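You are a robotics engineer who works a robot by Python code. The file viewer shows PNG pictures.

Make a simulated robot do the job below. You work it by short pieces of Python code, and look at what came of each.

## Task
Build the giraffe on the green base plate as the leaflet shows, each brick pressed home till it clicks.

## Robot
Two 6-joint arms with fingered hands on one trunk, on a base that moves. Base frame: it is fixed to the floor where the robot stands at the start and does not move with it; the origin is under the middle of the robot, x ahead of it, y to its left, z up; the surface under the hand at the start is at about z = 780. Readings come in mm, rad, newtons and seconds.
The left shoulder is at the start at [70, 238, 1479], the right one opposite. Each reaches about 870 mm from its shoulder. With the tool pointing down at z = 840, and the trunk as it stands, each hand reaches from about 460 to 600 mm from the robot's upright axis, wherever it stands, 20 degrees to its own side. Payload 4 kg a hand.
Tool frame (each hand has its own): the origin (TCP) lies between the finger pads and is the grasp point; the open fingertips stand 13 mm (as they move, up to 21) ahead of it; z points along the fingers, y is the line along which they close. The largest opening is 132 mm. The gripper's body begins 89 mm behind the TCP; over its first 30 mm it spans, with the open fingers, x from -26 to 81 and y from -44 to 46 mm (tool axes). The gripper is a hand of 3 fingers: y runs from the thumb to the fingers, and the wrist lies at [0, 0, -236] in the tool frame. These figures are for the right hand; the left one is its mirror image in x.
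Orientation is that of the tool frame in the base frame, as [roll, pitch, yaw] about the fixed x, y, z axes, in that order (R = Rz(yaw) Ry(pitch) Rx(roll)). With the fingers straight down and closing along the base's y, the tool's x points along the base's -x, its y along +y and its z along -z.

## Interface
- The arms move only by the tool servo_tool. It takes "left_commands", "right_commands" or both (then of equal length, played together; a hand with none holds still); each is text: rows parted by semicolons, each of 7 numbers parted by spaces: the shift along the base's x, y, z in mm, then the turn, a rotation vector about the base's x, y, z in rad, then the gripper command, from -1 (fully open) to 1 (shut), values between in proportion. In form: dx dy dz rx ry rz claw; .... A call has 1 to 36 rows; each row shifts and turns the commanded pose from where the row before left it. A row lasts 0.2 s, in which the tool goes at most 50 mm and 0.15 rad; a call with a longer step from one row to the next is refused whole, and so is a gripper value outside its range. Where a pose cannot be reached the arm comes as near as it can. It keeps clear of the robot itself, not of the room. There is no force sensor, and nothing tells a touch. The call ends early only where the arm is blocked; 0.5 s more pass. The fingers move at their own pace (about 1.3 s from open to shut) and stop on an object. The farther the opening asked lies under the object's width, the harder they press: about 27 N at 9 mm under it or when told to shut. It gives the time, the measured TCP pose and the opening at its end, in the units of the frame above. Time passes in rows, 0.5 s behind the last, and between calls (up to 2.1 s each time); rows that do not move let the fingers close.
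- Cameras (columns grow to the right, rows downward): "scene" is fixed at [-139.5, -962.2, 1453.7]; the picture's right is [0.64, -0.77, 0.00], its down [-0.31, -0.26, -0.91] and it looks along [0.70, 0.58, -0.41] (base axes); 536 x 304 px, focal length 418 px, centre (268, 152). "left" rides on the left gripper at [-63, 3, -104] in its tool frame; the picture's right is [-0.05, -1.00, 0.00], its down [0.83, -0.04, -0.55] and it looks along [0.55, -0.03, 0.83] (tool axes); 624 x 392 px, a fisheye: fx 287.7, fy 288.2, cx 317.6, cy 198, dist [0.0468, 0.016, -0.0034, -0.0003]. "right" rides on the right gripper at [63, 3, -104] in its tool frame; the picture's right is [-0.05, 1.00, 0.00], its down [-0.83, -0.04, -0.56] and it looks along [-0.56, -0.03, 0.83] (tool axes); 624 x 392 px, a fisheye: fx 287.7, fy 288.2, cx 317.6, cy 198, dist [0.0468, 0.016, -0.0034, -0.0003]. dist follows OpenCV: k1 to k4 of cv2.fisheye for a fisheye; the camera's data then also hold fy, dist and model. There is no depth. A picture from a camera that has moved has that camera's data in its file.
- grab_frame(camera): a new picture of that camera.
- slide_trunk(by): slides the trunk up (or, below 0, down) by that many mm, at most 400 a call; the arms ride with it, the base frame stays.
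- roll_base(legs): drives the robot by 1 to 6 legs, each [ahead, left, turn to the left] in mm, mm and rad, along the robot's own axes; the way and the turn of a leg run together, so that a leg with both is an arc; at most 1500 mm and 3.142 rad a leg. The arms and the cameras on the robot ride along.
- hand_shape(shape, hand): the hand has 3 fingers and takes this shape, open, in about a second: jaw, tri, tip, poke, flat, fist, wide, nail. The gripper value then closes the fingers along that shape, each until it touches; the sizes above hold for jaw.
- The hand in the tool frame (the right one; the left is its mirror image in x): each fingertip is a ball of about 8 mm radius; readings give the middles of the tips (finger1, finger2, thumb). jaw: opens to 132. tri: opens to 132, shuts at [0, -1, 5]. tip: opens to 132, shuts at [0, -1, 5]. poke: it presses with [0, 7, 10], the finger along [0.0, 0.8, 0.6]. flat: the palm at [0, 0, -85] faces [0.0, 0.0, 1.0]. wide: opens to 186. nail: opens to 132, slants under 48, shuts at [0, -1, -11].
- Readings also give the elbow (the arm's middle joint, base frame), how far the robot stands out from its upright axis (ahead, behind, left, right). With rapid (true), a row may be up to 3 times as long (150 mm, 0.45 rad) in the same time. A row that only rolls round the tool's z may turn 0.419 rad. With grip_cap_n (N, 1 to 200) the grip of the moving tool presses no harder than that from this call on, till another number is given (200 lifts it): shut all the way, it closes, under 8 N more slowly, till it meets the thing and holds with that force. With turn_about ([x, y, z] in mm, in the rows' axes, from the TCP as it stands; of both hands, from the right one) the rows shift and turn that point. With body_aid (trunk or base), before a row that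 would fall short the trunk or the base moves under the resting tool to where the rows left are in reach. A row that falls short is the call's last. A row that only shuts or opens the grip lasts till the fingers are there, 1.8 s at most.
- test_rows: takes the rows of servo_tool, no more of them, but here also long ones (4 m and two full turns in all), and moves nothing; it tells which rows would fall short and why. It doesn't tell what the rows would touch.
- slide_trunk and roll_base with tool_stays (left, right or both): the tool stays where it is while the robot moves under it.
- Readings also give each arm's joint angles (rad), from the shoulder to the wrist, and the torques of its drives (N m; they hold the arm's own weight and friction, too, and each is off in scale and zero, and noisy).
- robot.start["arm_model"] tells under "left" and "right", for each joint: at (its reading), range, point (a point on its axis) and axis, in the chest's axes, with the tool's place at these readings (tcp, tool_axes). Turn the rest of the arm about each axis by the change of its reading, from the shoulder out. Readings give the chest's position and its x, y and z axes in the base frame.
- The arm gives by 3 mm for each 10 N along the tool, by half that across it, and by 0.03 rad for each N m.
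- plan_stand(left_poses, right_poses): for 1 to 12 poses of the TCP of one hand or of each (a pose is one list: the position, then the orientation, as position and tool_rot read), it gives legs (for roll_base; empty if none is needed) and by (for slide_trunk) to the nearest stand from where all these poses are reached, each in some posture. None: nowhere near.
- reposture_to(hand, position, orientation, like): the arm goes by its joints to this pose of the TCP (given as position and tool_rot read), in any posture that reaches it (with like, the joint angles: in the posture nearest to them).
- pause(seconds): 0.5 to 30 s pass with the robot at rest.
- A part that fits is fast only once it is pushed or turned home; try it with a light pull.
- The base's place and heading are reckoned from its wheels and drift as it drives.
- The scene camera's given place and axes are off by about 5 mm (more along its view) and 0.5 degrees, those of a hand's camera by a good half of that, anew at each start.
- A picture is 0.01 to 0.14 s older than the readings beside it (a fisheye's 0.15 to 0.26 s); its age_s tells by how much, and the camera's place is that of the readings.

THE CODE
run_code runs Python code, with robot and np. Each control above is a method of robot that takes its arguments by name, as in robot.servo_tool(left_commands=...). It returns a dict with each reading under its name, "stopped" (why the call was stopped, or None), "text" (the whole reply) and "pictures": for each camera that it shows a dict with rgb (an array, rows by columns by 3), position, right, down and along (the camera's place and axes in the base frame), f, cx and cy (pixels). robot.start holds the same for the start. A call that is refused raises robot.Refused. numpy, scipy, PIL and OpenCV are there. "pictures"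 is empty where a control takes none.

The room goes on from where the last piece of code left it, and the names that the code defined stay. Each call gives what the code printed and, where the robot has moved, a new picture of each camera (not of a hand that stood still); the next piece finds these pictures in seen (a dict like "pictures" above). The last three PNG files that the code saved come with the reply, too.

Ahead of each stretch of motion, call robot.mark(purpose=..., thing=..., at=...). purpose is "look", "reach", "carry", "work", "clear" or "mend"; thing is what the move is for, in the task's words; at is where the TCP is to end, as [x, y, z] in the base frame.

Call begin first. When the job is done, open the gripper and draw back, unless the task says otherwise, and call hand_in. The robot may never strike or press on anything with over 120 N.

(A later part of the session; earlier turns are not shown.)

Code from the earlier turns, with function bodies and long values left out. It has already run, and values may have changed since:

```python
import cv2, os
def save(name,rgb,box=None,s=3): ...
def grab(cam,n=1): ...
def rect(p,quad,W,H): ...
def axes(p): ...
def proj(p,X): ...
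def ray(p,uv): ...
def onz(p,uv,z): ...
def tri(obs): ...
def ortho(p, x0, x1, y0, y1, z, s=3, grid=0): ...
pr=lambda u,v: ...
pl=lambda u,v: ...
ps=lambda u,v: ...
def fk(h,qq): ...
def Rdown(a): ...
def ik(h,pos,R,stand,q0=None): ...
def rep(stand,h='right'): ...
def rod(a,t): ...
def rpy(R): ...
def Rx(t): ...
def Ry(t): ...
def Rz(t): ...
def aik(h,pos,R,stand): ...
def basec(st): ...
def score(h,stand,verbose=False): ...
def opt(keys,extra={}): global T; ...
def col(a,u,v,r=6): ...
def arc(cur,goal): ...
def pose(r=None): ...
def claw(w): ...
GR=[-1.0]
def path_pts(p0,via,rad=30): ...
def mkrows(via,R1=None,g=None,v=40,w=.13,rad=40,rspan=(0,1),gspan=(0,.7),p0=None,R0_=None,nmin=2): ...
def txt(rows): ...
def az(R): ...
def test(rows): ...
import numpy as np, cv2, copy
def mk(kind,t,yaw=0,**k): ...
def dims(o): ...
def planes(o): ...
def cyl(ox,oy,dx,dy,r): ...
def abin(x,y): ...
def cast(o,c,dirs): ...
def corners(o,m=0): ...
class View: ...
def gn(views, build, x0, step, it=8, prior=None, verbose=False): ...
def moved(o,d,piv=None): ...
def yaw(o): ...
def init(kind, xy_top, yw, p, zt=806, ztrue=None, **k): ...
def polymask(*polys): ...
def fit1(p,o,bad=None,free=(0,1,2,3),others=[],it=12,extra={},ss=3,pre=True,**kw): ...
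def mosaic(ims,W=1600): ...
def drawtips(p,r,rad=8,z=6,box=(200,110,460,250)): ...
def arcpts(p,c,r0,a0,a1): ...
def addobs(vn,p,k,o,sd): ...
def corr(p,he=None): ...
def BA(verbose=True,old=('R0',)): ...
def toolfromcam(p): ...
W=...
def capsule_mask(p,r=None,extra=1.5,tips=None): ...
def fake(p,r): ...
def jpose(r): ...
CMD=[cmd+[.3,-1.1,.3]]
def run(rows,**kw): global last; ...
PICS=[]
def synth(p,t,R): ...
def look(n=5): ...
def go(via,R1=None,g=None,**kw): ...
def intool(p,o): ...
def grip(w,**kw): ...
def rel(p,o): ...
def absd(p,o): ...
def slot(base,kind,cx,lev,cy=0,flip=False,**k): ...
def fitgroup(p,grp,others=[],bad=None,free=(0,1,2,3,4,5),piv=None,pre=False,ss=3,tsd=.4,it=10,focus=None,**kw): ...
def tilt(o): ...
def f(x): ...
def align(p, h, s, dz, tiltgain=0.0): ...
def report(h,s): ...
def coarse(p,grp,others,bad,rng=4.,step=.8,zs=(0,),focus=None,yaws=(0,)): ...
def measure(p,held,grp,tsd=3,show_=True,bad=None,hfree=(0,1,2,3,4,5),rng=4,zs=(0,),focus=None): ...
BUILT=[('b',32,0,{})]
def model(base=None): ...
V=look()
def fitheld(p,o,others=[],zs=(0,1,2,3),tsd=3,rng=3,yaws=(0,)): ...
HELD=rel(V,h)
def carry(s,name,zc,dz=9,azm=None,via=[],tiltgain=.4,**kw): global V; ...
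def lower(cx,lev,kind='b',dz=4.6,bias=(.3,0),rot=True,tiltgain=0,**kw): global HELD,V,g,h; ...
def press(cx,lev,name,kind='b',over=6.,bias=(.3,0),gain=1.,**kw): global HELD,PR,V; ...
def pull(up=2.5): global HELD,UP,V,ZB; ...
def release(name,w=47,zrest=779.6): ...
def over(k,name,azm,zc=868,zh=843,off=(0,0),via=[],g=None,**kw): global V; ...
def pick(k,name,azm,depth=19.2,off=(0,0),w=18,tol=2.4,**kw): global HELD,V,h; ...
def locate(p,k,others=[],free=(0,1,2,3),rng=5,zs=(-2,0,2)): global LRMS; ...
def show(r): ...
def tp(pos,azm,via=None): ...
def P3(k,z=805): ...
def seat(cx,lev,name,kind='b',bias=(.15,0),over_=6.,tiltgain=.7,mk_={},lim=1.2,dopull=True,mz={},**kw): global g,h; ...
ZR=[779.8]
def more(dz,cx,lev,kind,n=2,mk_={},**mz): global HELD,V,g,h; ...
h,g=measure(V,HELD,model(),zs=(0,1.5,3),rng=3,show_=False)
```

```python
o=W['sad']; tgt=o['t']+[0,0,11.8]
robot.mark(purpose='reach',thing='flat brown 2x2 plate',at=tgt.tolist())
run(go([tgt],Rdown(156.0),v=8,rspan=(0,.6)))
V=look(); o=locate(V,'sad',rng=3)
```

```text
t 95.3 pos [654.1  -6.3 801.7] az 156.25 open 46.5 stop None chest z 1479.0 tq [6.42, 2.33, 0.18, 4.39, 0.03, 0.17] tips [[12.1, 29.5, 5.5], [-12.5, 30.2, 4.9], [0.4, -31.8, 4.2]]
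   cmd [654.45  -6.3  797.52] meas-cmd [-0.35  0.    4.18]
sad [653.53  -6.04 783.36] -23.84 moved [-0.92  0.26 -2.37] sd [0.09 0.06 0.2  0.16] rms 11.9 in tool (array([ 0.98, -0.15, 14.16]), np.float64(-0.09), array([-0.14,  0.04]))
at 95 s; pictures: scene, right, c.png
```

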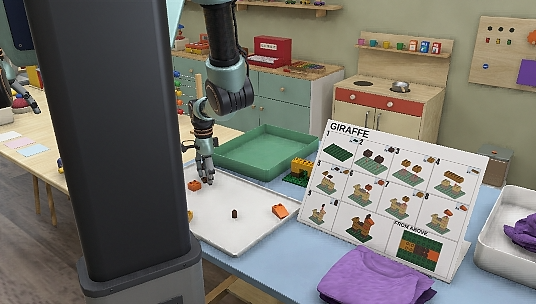

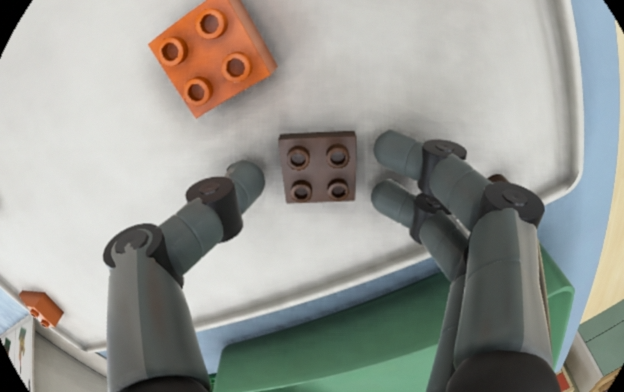

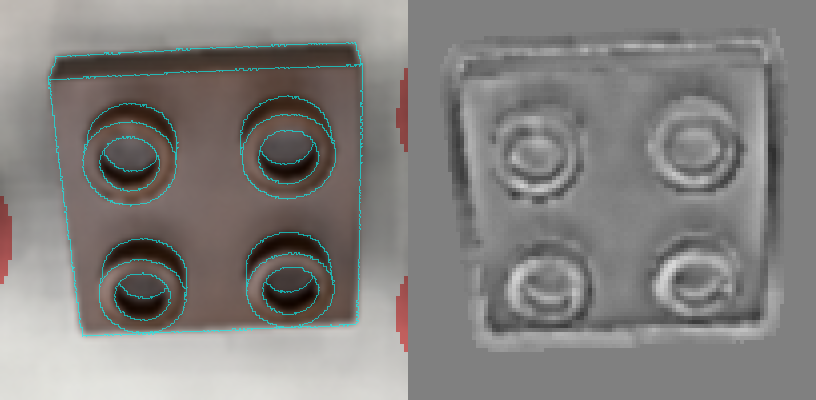

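```python
grip(18,grip_cap_n=14); V=look(); h=fitheld(V,W['sad'],zs=(-1,0,1,2,3)); HELD=rel(V,h)
save('a.png',V['rgb'],(220,110,430,250),6)
```

```text
t 96.0 pos [653.9  -6.4 802. ] az 156.30 open 27.4 stop None chest z 1478.9 tq [7.14, 2.48, 0.18, 4.0, -0.03, 0.39] tips [[12.2, 20.3, 5.6], [-12.6, 19.8, 5.0], [0.1, -23.3, 3.5]]
   cmd [654.45  -6.3  797.52] meas-cmd [-0.55 -0.1   4.48]
held (array([ 0.56, -1.77, 15.15]), np.float64(-0.42), array([0.79, 0.28])) sd [0.13 0.12 0.26 0.26 0.6  0.46] rms 11.4
at 96 s; pictures: scene, right, b.png, a.png
```

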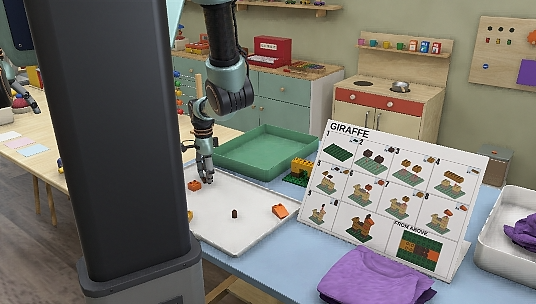

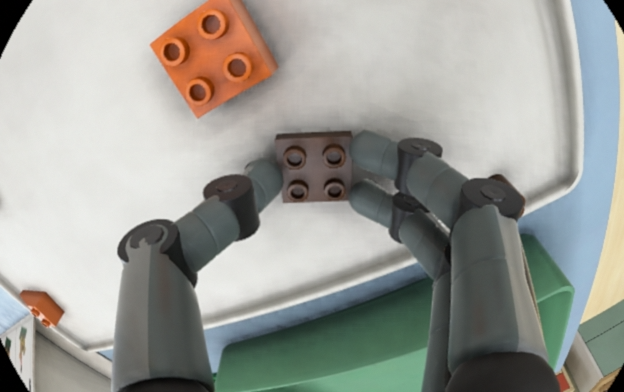

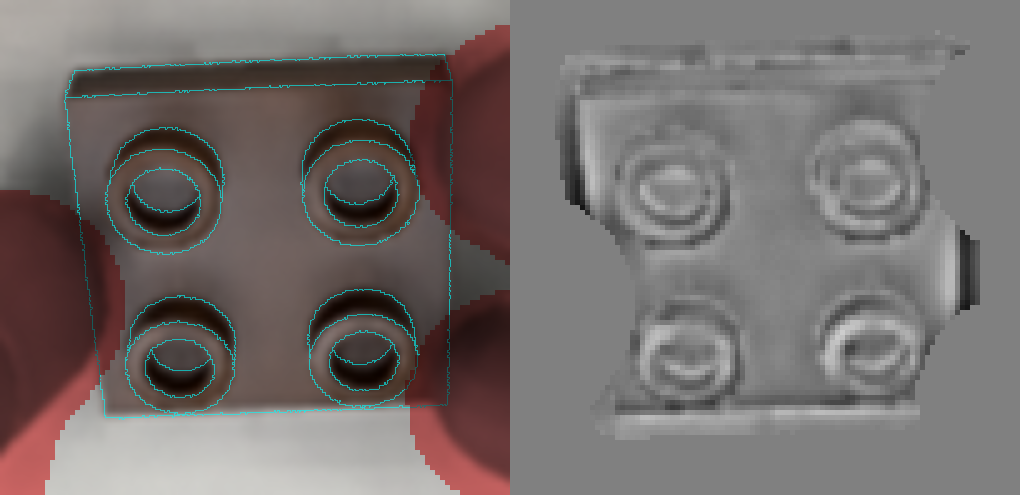

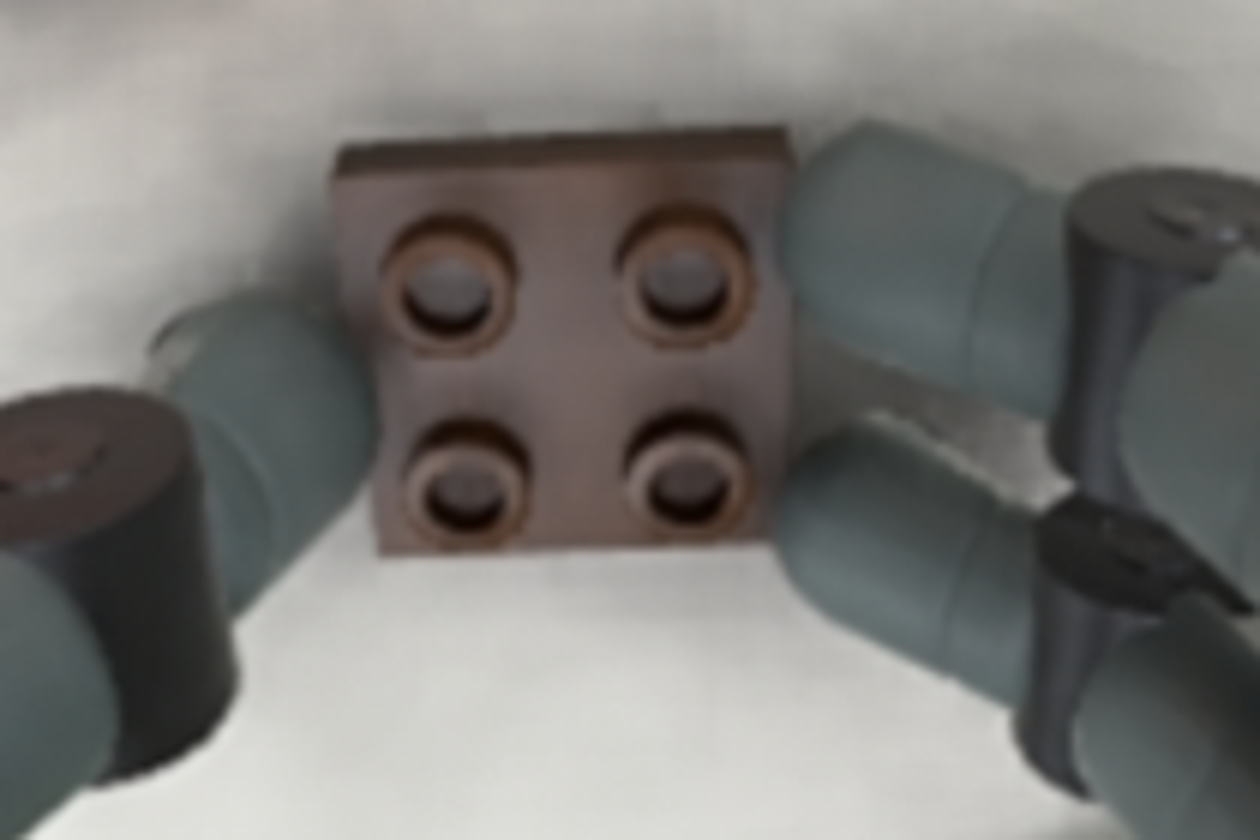

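```python
c=GR[0]
robot.mark(purpose='carry',thing='flat brown 2x2 plate',at=(CMD[0]+[0,0,18]).tolist())
run([[0,0,3,0,0,0,c],[0,0,5,0,0,0,c],[0,0,6,0,0,0,c],[0,0,4,0,0,0,c]])
V=look(); h=fitheld(V,absd(V,HELD),zs=(-2,-1,0,1,2)); save('a.png',V['rgb'],(220,90,430,250),5)
```

```text
t 97.3 pos [654.8  -4.6 814.7] az 156.30 open 17.3 stop None chest z 1479.2 tq [8.51, 3.87, 0.13, 5.54, 0.02, 0.07] tips [[11.9, 14.7, 5.4], [-11.5, 15.0, 5.2], [-0.9, -15.0, 2.7]]
   cmd [654.45  -6.3  815.52] meas-cmd [ 0.35  1.7  -0.82]
held (array([-1.52, -0.5 , 19.59]), np.float64(0.85), array([-0.85, -0.18])) sd [0.6  0.43 1.21 1.15 2.17 1.58] rms 17.7
at 97 s; pictures: scene, right, b.png, a.png
```

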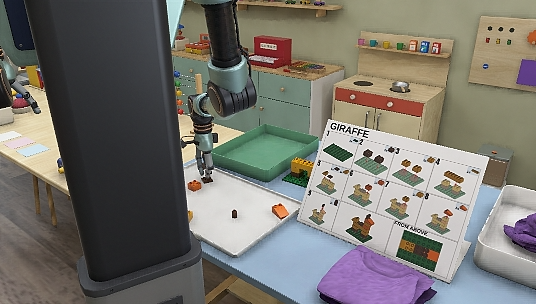

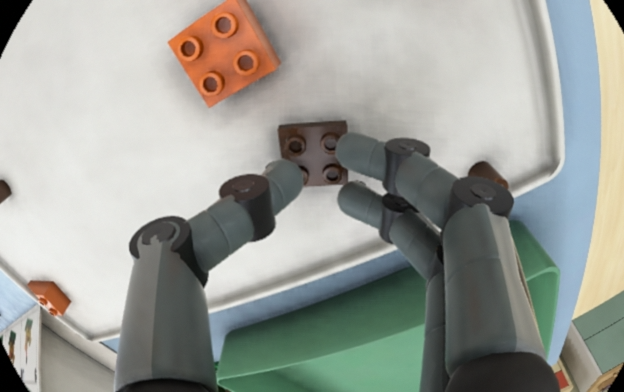

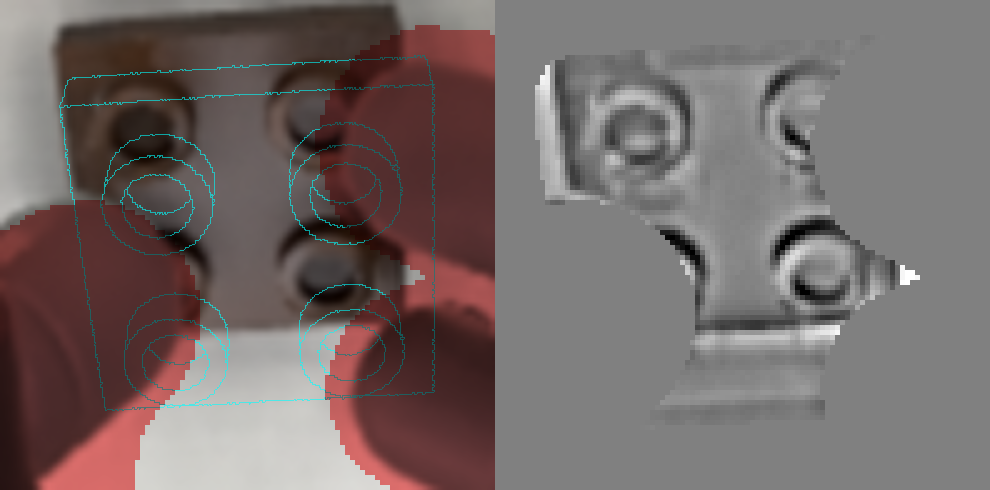

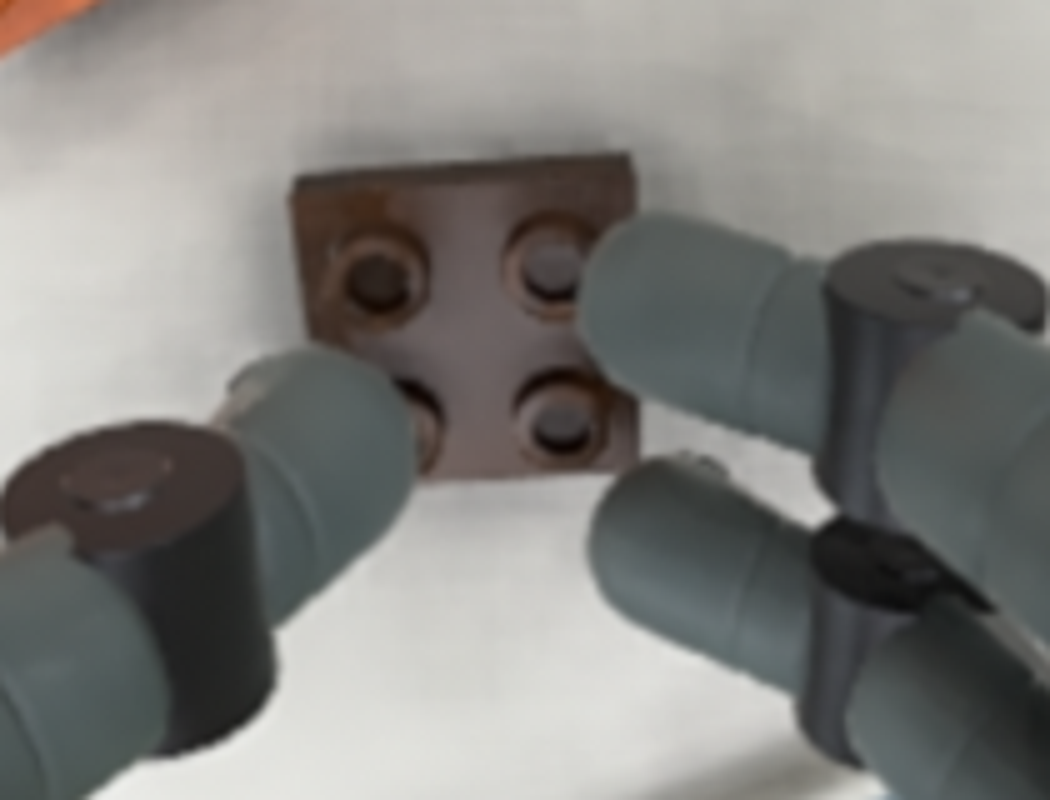

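```python
robot.mark(purpose='mend',thing='flat brown 2x2 plate',at=(CMD[0]+[0,0,20]).tolist())
run(go([CMD[0]+[0,0,20]],None,claw(44),v=10))
last=robot.hand_shape(shape='nail',hand='right'); show(last); GR[0]=-1.
grip(42)
V=look(); save('a.png',drawtips(V,fake(V,last),box=(170,70,490,290),z=5),None,1)
```

```text
t 98.2 pos [653.9  -5.8 836. ] az 156.30 open 42.3 stop None chest z 1479.2 tq [7.91, 3.54, 0.18, 6.13, 0.12, -0.09] tips [[11.1, 29.6, 6.4], [-11.8, 29.9, 4.6], [-0.7, -30.8, 3.9]]
   cmd [654.45  -6.3  835.52] meas-cmd [-0.55  0.5   0.48]
t 99.1 pos [653.9  -5.8 836.1] az 156.30 open 131.3 stop None chest z 1479.2 tq [7.79, 3.54, 0.14, 6.03, 0.02, -0.01] tips [[12.1, 72.3, 5.6], [-11.5, 72.3, 6.2], [-0.2, -74.0, 4.2]]
t 101.6 pos [653.8  -5.8 836.1] az 156.30 open 40.4 stop None chest z 1479.2 tq [7.75, 3.63, 0.16, 5.98, 0.03, -0.01] tips [[11.1, 26.9, -11.3], [-11.5, 26.7, -10.8], [0.6, -30.0, -12.2]]
   cmd [654.45  -6.3  835.52] meas-cmd [-0.65  0.5   0.58]
at 102 s; pictures: scene, right, a.png
```

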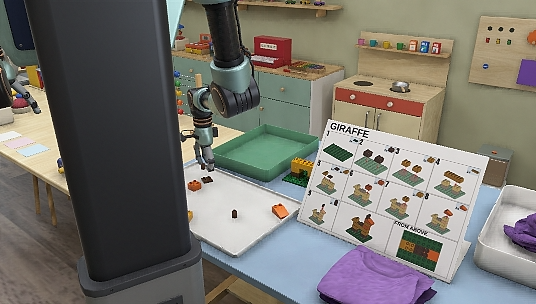

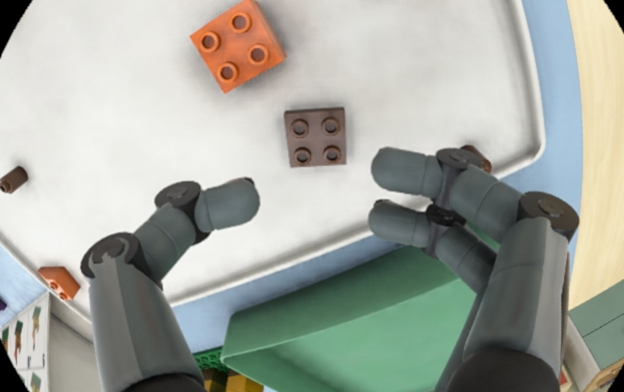

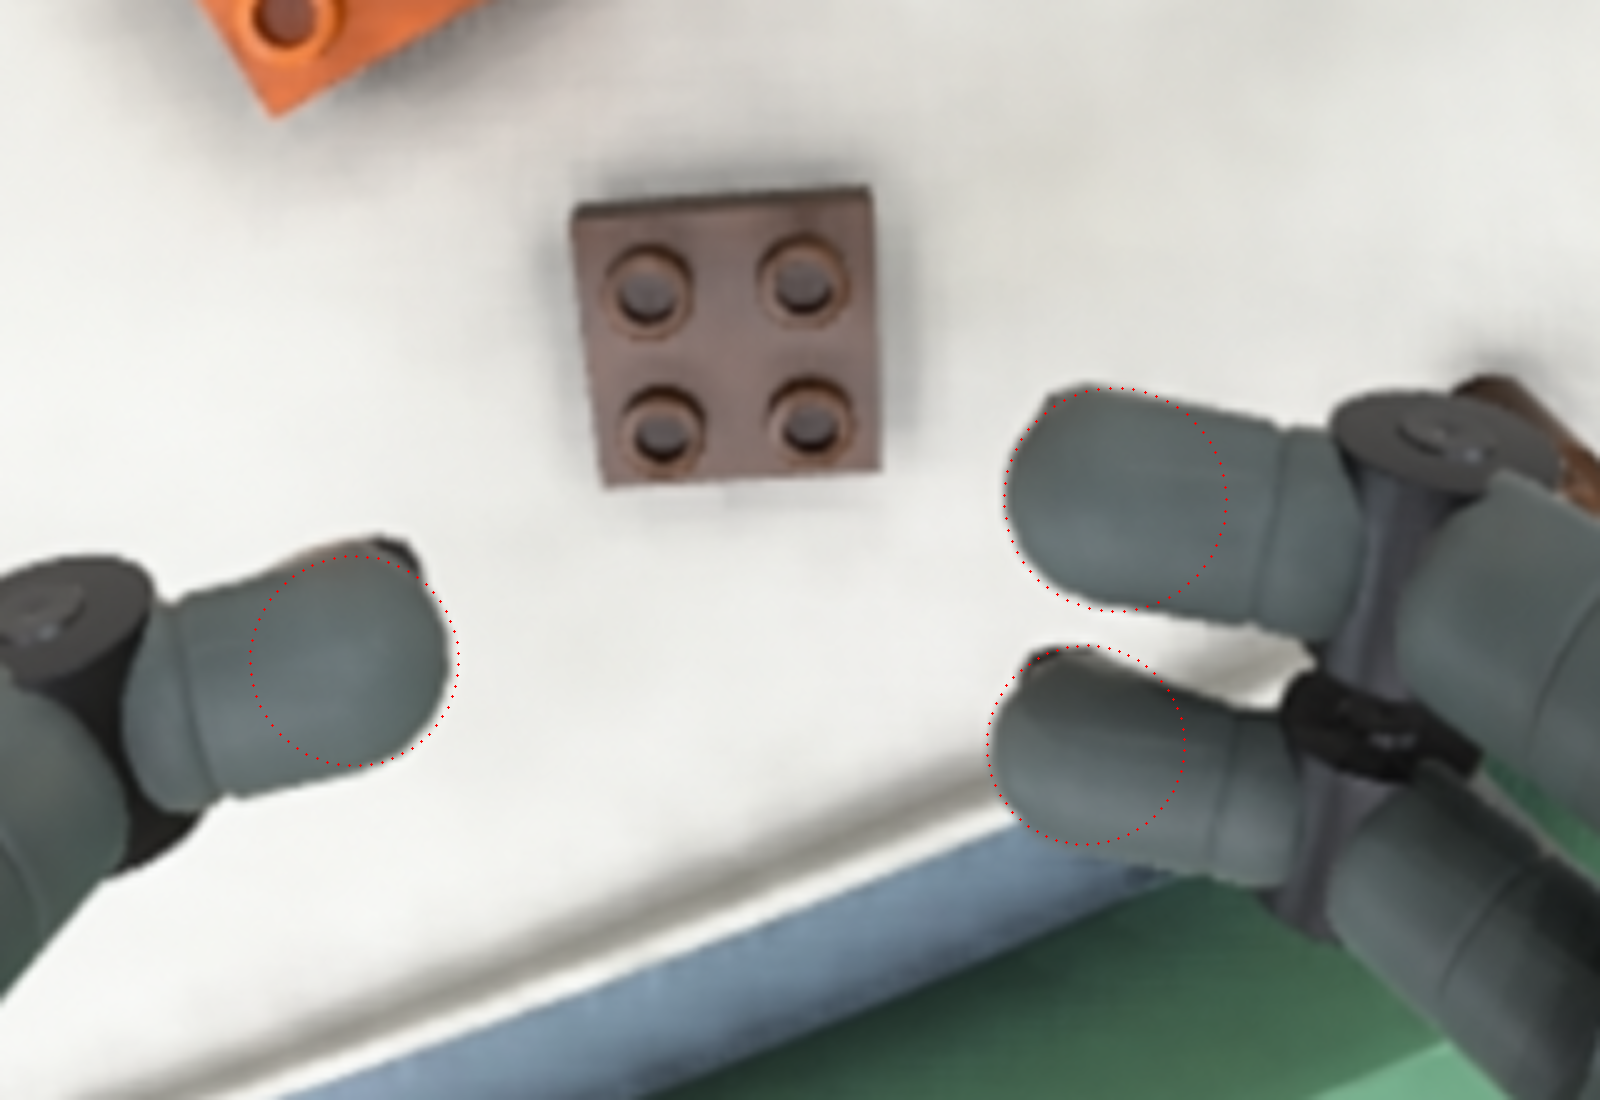

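```python
def capsule_mask(p,r=None,extra=1.5,tips=None):
    r=r or last; Rt,tt=toolfromcam(p); m=np.zeros((392,624),np.uint8); th=np.linspace(0,6.28,24)[:,None]
    for i,c in enumerate(r['right_fingertips'] if tips is None else tips):
        c=np.array(c,float); s=1 if i<2 else -1; y=abs(c[1])
        if c[2]<-4:
            j1=c+[0,s*22,-8]; ch=[(c+[0,-s*2,2],8.),(c,8.8),((c+j1)/2,9.5),(j1,13.5),(np.array([c[0],s*(y*.55+44),-42]),16),(np.array([c[0],s*29,-90]),15)]
        else:
            j1=c+[0,s*(9 if i==2 else 15),-19 if i==2 else -15]
            ch=[(c,8.6),((c+j1)/2,9.5),(j1,13.5),(np.array([c[0],s*(y*.55+(31 if i==2 else 35)),-38]),15.5),(np.array([c[0],s*27,-90]),15)]
        for (a,ra),(b,rb) in zip(ch[:-1],ch[1:]):
            for u in np.linspace(0,1,10):
                X=tt+Rt@(a+(b-a)*u); rad=ra+(rb-ra)*u+extra; d=X-p['position']; d/=np.linalg.norm(d); e1=np.cross(d,[1,0,0]); e1/=np.linalg.norm(e1); e2=np.cross(d,e1)
                cv2.fillPoly(m,[np.int32(proj(p,X+rad*(e1*np.cos(th)+e2*np.sin(th))).round())],1)
    return m>0
W['sad']['t'][2]=785.7; o=locate(V,'sad')
R1_=Rdown(yaw(o)+180); tgt=o['t']+[0,0,-3.6]-R1_@[0,-1.2,0]
robot.mark(purpose='reach',thing='flat brown 2x2 plate',at=tgt.tolist())
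run(go([tgt],R1_,v=10,rspan=(0,.6)))
V=look(); W['sad']['t'][2]-=1; o=locate(V,'sad',rng=3); save('a.png',V['rgb'],(200,120,450,280),5)
```

```text
sad [652.99  -7.29 785.58] -22.94 moved [-0.54 -1.24 -0.12] sd [0.09 0.07 0.27 0.2 ] rms 8.8 in tool (array([ 0.99, -1.55, 49.94]), np.float64(0.85), array([-0.05,  0.06]))
t 103.7 pos [651.9  -4.8 783.1] az 156.70 open 40.7 stop None chest z 1479.2 tq [6.94, 2.47, 0.14, 5.13, 0.16, -0.09] tips [[11.4, 28.2, -10.8], [-11.8, 29.1, -11.7], [0.6, -30.0, -12.2]]
   cmd [653.46  -6.18 781.98] meas-cmd [-1.56  1.38  1.12]
sad [653.38  -7.09 784.31] -22.96 moved [ 0.39  0.2  -0.27] sd [0.08 0.05 0.16 0.16] rms 11.5 in tool (array([-0.29, -0.86, -2.33]), np.float64(0.39), array([0.02, 0.09]))
at 104 s; pictures: scene, right, c.png, a.png
```

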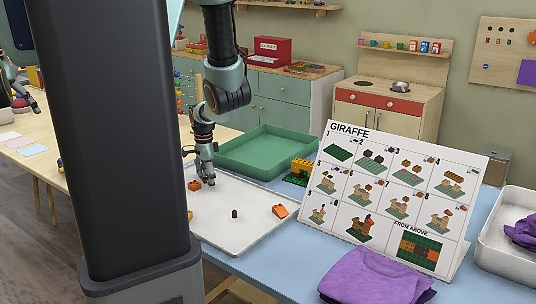

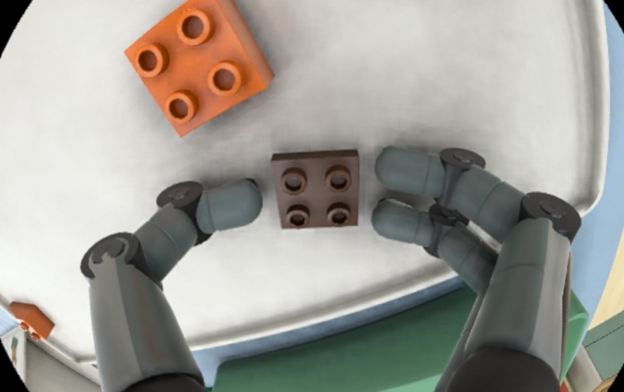

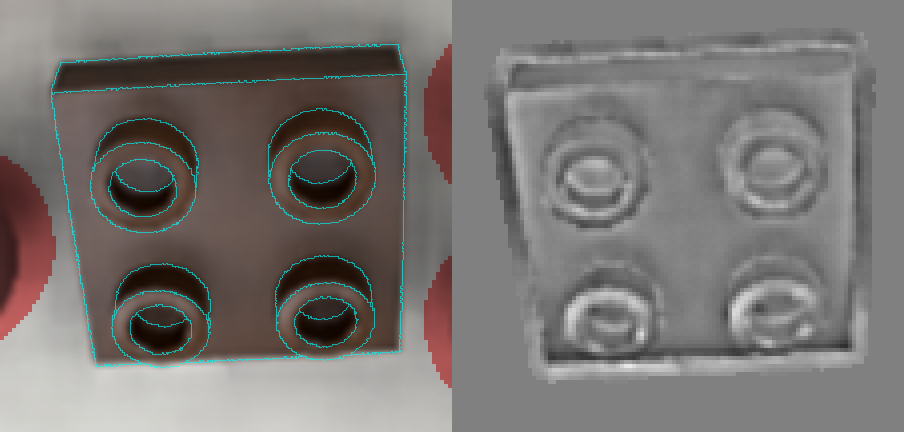

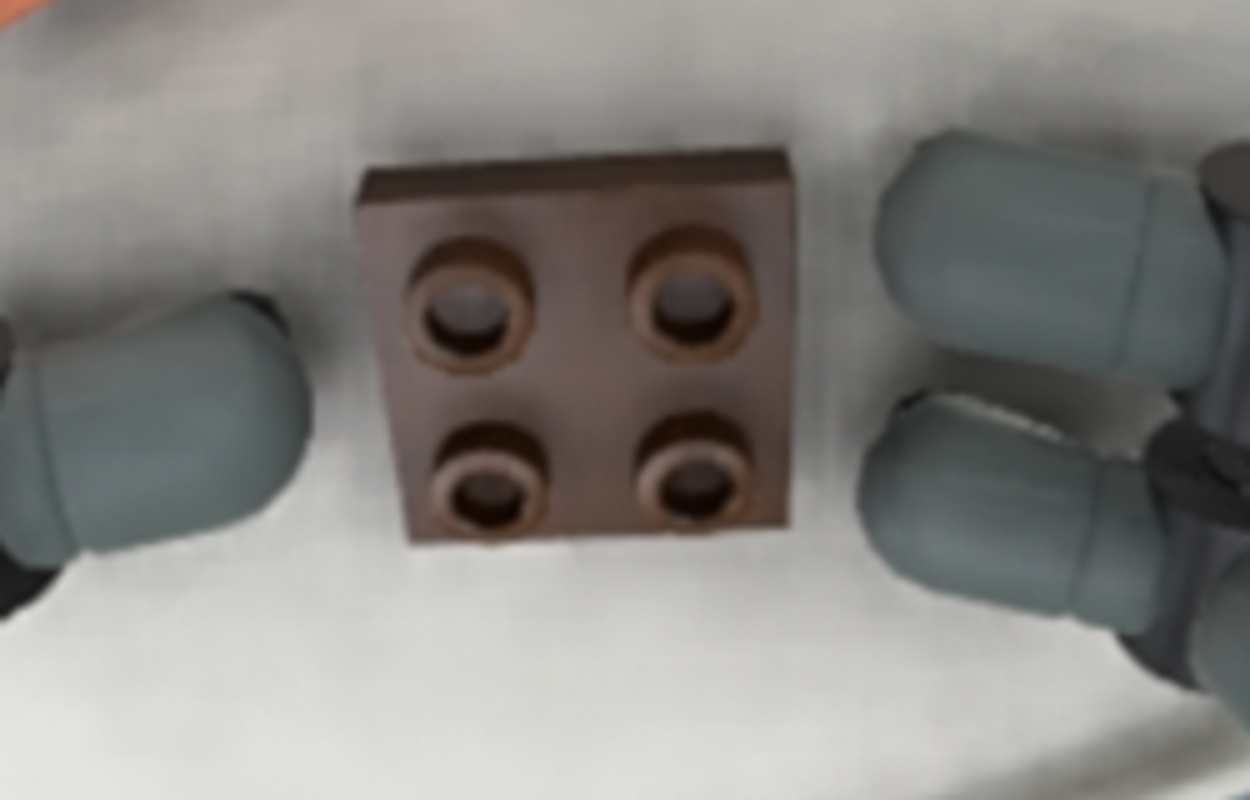

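```python
grip(0,grip_cap_n=5); V=look(); h=fitheld(V,W['sad'],zs=(-1,0,1,2,3)); HELD=rel(V,h); im1=V['rgb'][120:280,200:450]
c=GR[0]
robot.mark(purpose='carry',thing='flat brown 2x2 plate',at=(CMD[0]+[0,0,20]).tolist())
run([[0,0,4,0,0,0,c],[0,0,8,0,0,0,c],[0,0,8,0,0,0,c]])
V=look(); h=fitheld(V,absd(V,HELD),zs=(-2,-1,0,1,2)); save('a.png',np.hstack([im1,V['rgb'][120:280,200:450]]),None,3.3)
```

```text
t 104.4 pos [651.5  -4.8 782.6] az 156.76 open 31.1 stop None chest z 1479.2 tq [8.34, 2.71, 0.09, 4.74, 0.01, 0.04] tips [[12.2, 21.8, -11.4], [-11.9, 22.2, -10.4], [-0.5, -24.4, -12.0]]
   cmd [653.46  -6.18 781.98] meas-cmd [-1.96  1.38  0.62]
held (array([-1.12, -0.5 , -2.34]), np.float64(0.41), array([ 0.97, -0.04])) sd [0.11 0.09 0.18 0.21 0.42 0.35] rms 12.1
t 105.4 pos [653.5  -6.5 800.9] az 156.76 open 25.2 stop None chest z 1479.2 tq [8.71, 3.53, 0.15, 5.51, 0.05, -0.01] tips [[11.6, 18.3, -10.6], [-12.5, 18.9, -11.6], [0.0, -23.0, -12.6]]
   cmd [653.46  -6.18 801.98] meas-cmd [ 0.04 -0.32 -1.08]
held (array([-0.71, -1.85,  0.07]), np.float64(-0.17), array([ 0.07, -4.61])) sd [0.1  0.1  0.19 0.25 0.45 0.34] rms 11.8
at 105 s; pictures: scene, right, b.png, a.png
```

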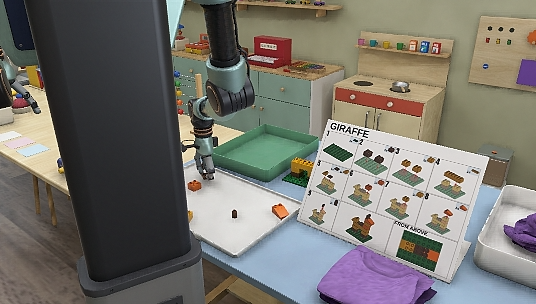

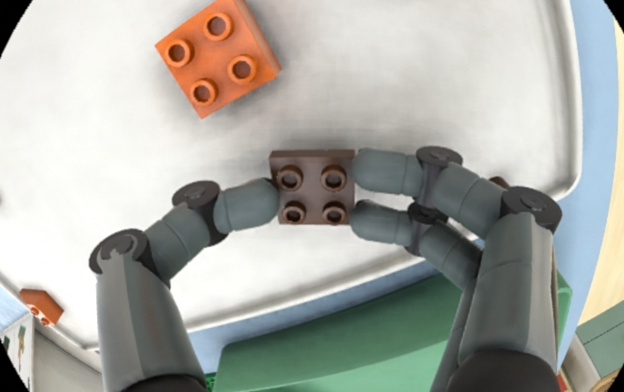

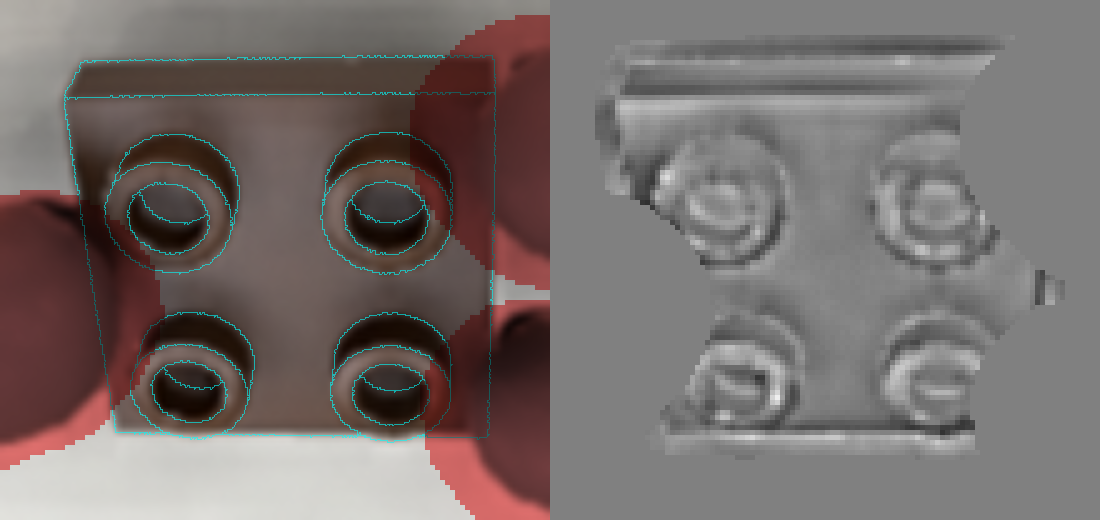

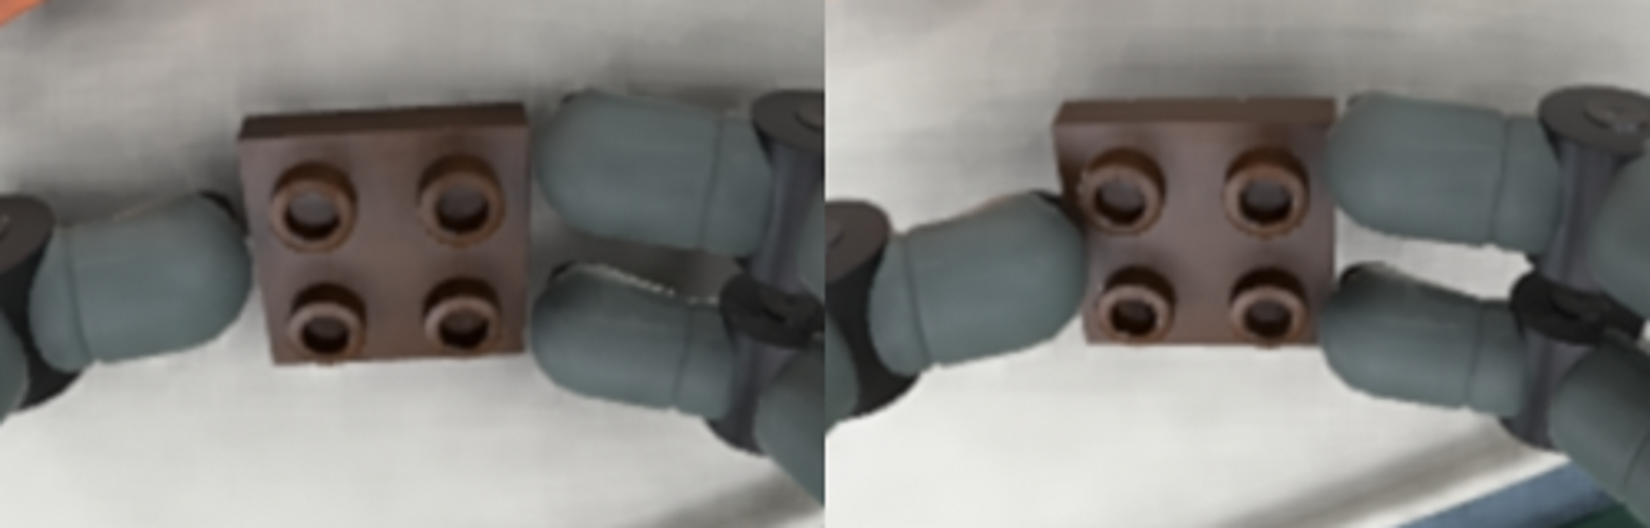

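```python
HELD=rel(V,h)
if carry(slot(W['base'],'flat',0,3),'flat brown 2x2 plate',880,dz=11,tiltgain=1.,v=36):
    h=fitheld(V,absd(V,HELD),model(),zs=(-2,-1,0,1,2)); HELD=rel(V,h)
    h,g=measure(V,HELD,model(),zs=(-2,0,2),tsd=5); report(h,slot(g[0],'flat',0,3)); os.remove('b.png')
```

```text
t 109.1 pos [ 881.8 -243.6  856.9] az 96.77 open 25.0 stop None chest z 1480.0 tq [3.18, 14.49, 0.14, 2.59, -0.04, 0.0] tips [[11.6, 18.3, -10.6], [-12.5, 18.9, -11.6], [0.0, -23.0, -12.6]]
   cmd [ 882.11 -244.48  854.72] meas-cmd [-0.31  0.88  2.18]
held (array([-0.85, -1.82,  2.7 ]), np.float64(0.13), array([0.65, 0.43])) sd [0.1  0.18 0.25 0.25 0.43 0.55] rms 11.3
model [ 880.84 -246.36  780.7 ] -83.74 [0.04 0.24] coarse [ 0.45 -0.77  0.    0.  ] then [ 0.04 -0.2   0.9  -0.09 -0.24  0.04] sd [0.05 0.05 0.08 0.04 0.05 0.05] rms 11.4
held [ 880.14 -245.37  852.41] -83.29 [5.58 1.01] moved [-0.04  0.19  0.22 -0.14  0.27  0.42] sd [0.1  0.18 0.25 0.26 0.42 0.56] rms 10.3 in tool (array([-0.65, -1.85,  2.48]), np.float64(-0.01), array([0.33, 0.82]))
offset along,across,up [-0.77 -0.67  7.71] yaw 0.45 tilt [-0.16  5.59]
at 109 s; pictures: scene, right, a.png
```

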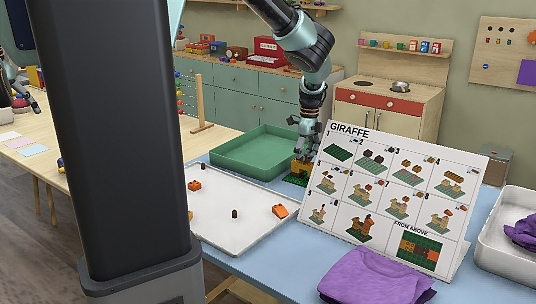

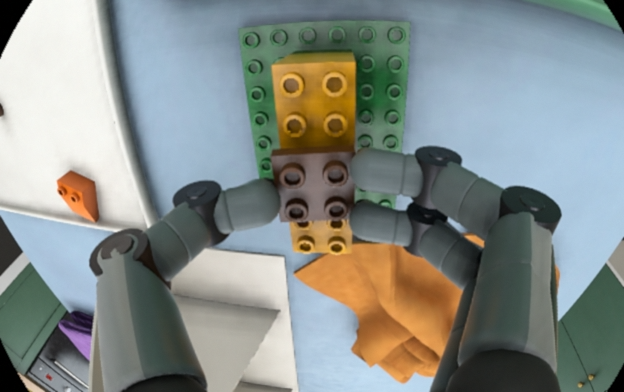

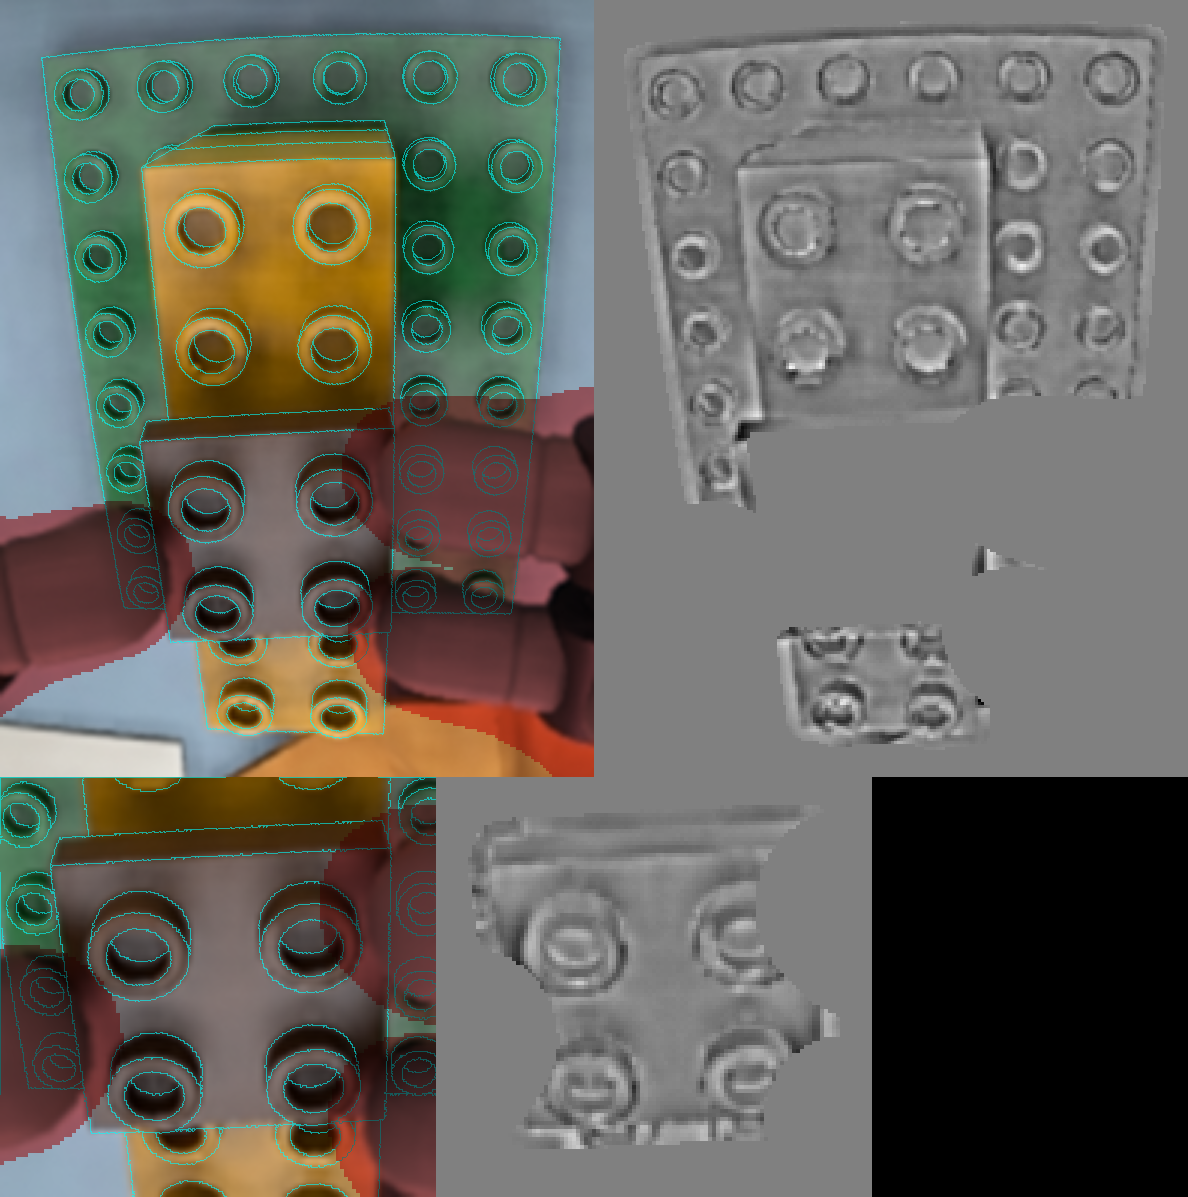

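```python
lower(0,3,'flat',dz=4.8,bias=(.1,0),tiltgain=.92)
h=fitheld(V,absd(V,HELD),model(),zs=(-2,-1,0,1,2)); HELD=rel(V,h)
h,g=measure(V,HELD,model(),zs=(-2,0,2),tsd=5); report(h,slot(g[0],'flat',0,3)); os.remove('b.png')
```

```text
t 110.4 pos [ 882.1 -245.1  852.9] az 96.26 open 25.0 stop None chest z 1480.0 tq [2.59, 13.93, 0.17, 2.48, 0.01, 0.06] tips [[11.6, 18.3, -10.6], [-12.5, 18.9, -11.6], [0.0, -23.0, -12.6]]
   cmd [ 882.66 -245.33  851.99] meas-cmd [-0.56  0.23  0.91]
held (array([-0.75, -1.76,  2.58]), np.float64(0.11), array([0.5 , 0.47])) sd [0.1  0.18 0.26 0.27 0.46 0.59] rms 10.6
model [ 879.86 -245.7   780.87] -83.79 [0.1  0.15] coarse [-0.77  0.35  0.    0.  ] then [-0.21  0.31  0.17 -0.05  0.09  0.06] sd [0.04 0.05 0.08 0.04 0.05 0.05] rms 10.7
held [ 880.97 -246.23  849.42] -83.75 [0.41 0.31] moved [-0.03  0.03  0.02 -0.09  0.05  0.15] sd [0.1  0.18 0.27 0.28 0.46 0.59] rms 9.9 in tool (array([-0.72, -1.79,  2.56]), np.float64(0.02), array([0.43, 0.62]))
offset along,across,up [0.81 0.91 4.55] yaw 0.04 tilt [-0.13  0.33]
at 110 s; pictures: scene, right, a.png
```

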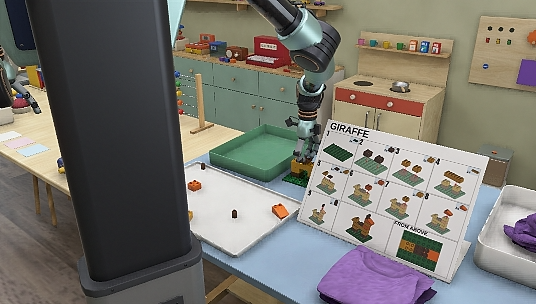

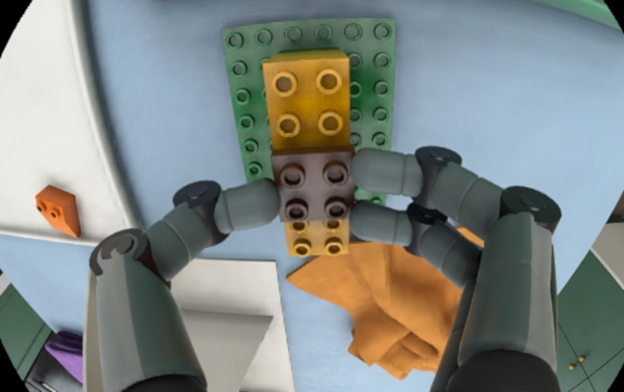

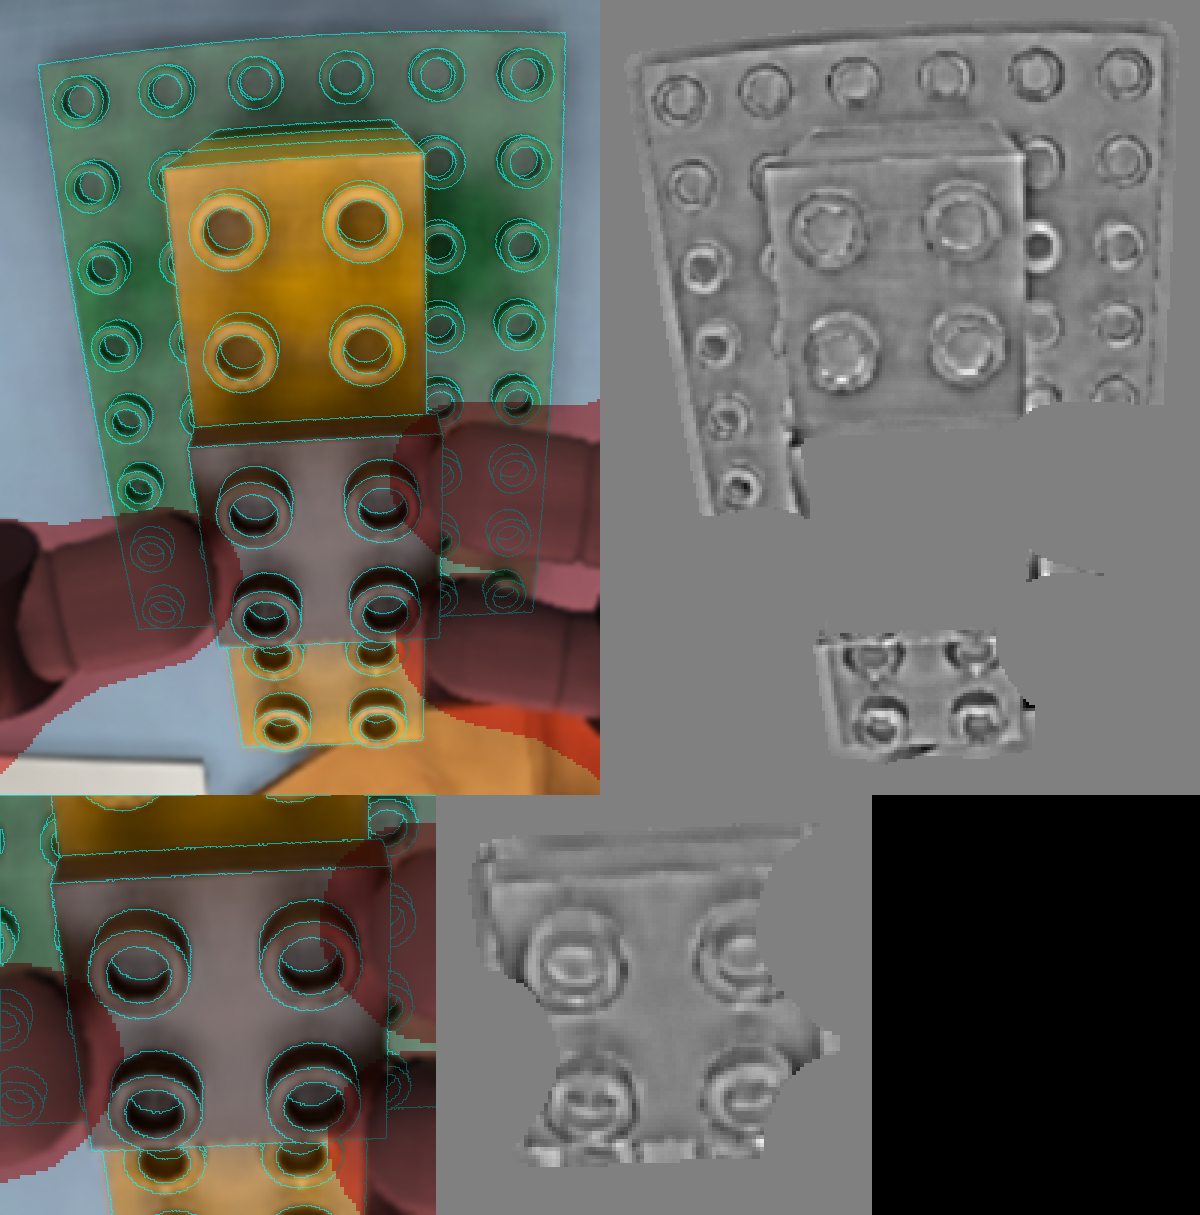

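```python
W['base']=g[0]; HELD=rel(V,h); s=slot(W['base'],'flat',.1,3); d=s['t']-h['t']; c=GR[0]
robot.mark(purpose='work',thing='flat brown 2x2 plate',at=(CMD[0]+d).tolist())
run([[d[0],d[1],-.5,0,0,0,c],[0,0,-1.8,0,0,0,c],[0,0,-1.8,0,0,0,c]]); V=look()
h=fitheld(V,absd(V,HELD),model(),zs=(-1,0,1,2,3)); HELD=rel(V,h)
h,g=measure(V,HELD,model(),zs=(-3,-1.5,0,1.5),tsd=5); e=report(h,slot(g[0],'flat',0,3)); os.remove('b.png')
```

```text
t 111.4 pos [ 881.5 -244.7  850.4] az 96.26 open 25.1 stop None chest z 1477.3 tq [3.03, 12.08, 0.16, 1.67, 0.01, 0.26] tips [[11.6, 18.3, -10.6], [-12.5, 18.9, -11.6], [0.0, -23.0, -12.6]]
   cmd [ 881.68 -244.73  847.89] meas-cmd [-0.18  0.03  2.51]
held (array([-0.91, -1.87,  1.6 ]), np.float64(-0.15), array([ 1.24, -0.31])) sd [0.1  0.18 0.27 0.27 0.45 0.59] rms 10.7
model [ 880.98 -245.81  778.88] -83.81 [0.13 0.2 ] coarse [ 0.74  0.04 -1.5   0.  ] then [ 0.39 -0.15 -0.48 -0.01 -0.05  0.03] sd [0.04 0.04 0.07 0.04 0.05 0.05] rms 10.7
held [ 879.96 -245.91  846.18] -83.85 [-0.79  1.15] moved [ 0.03 -0.08 -0.1   0.06 -0.06 -0.19] sd [0.1  0.19 0.27 0.28 0.45 0.6 ] rms 9.4 in tool (array([-0.99, -1.84,  1.7 ]), np.float64(-0.09), array([ 1.32, -0.49]))
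offset along,across,up [ 0.21 -1.21  3.29] yaw -0.04 tilt [-1.04 -0.81]
at 111 s; pictures: scene, a.png
```

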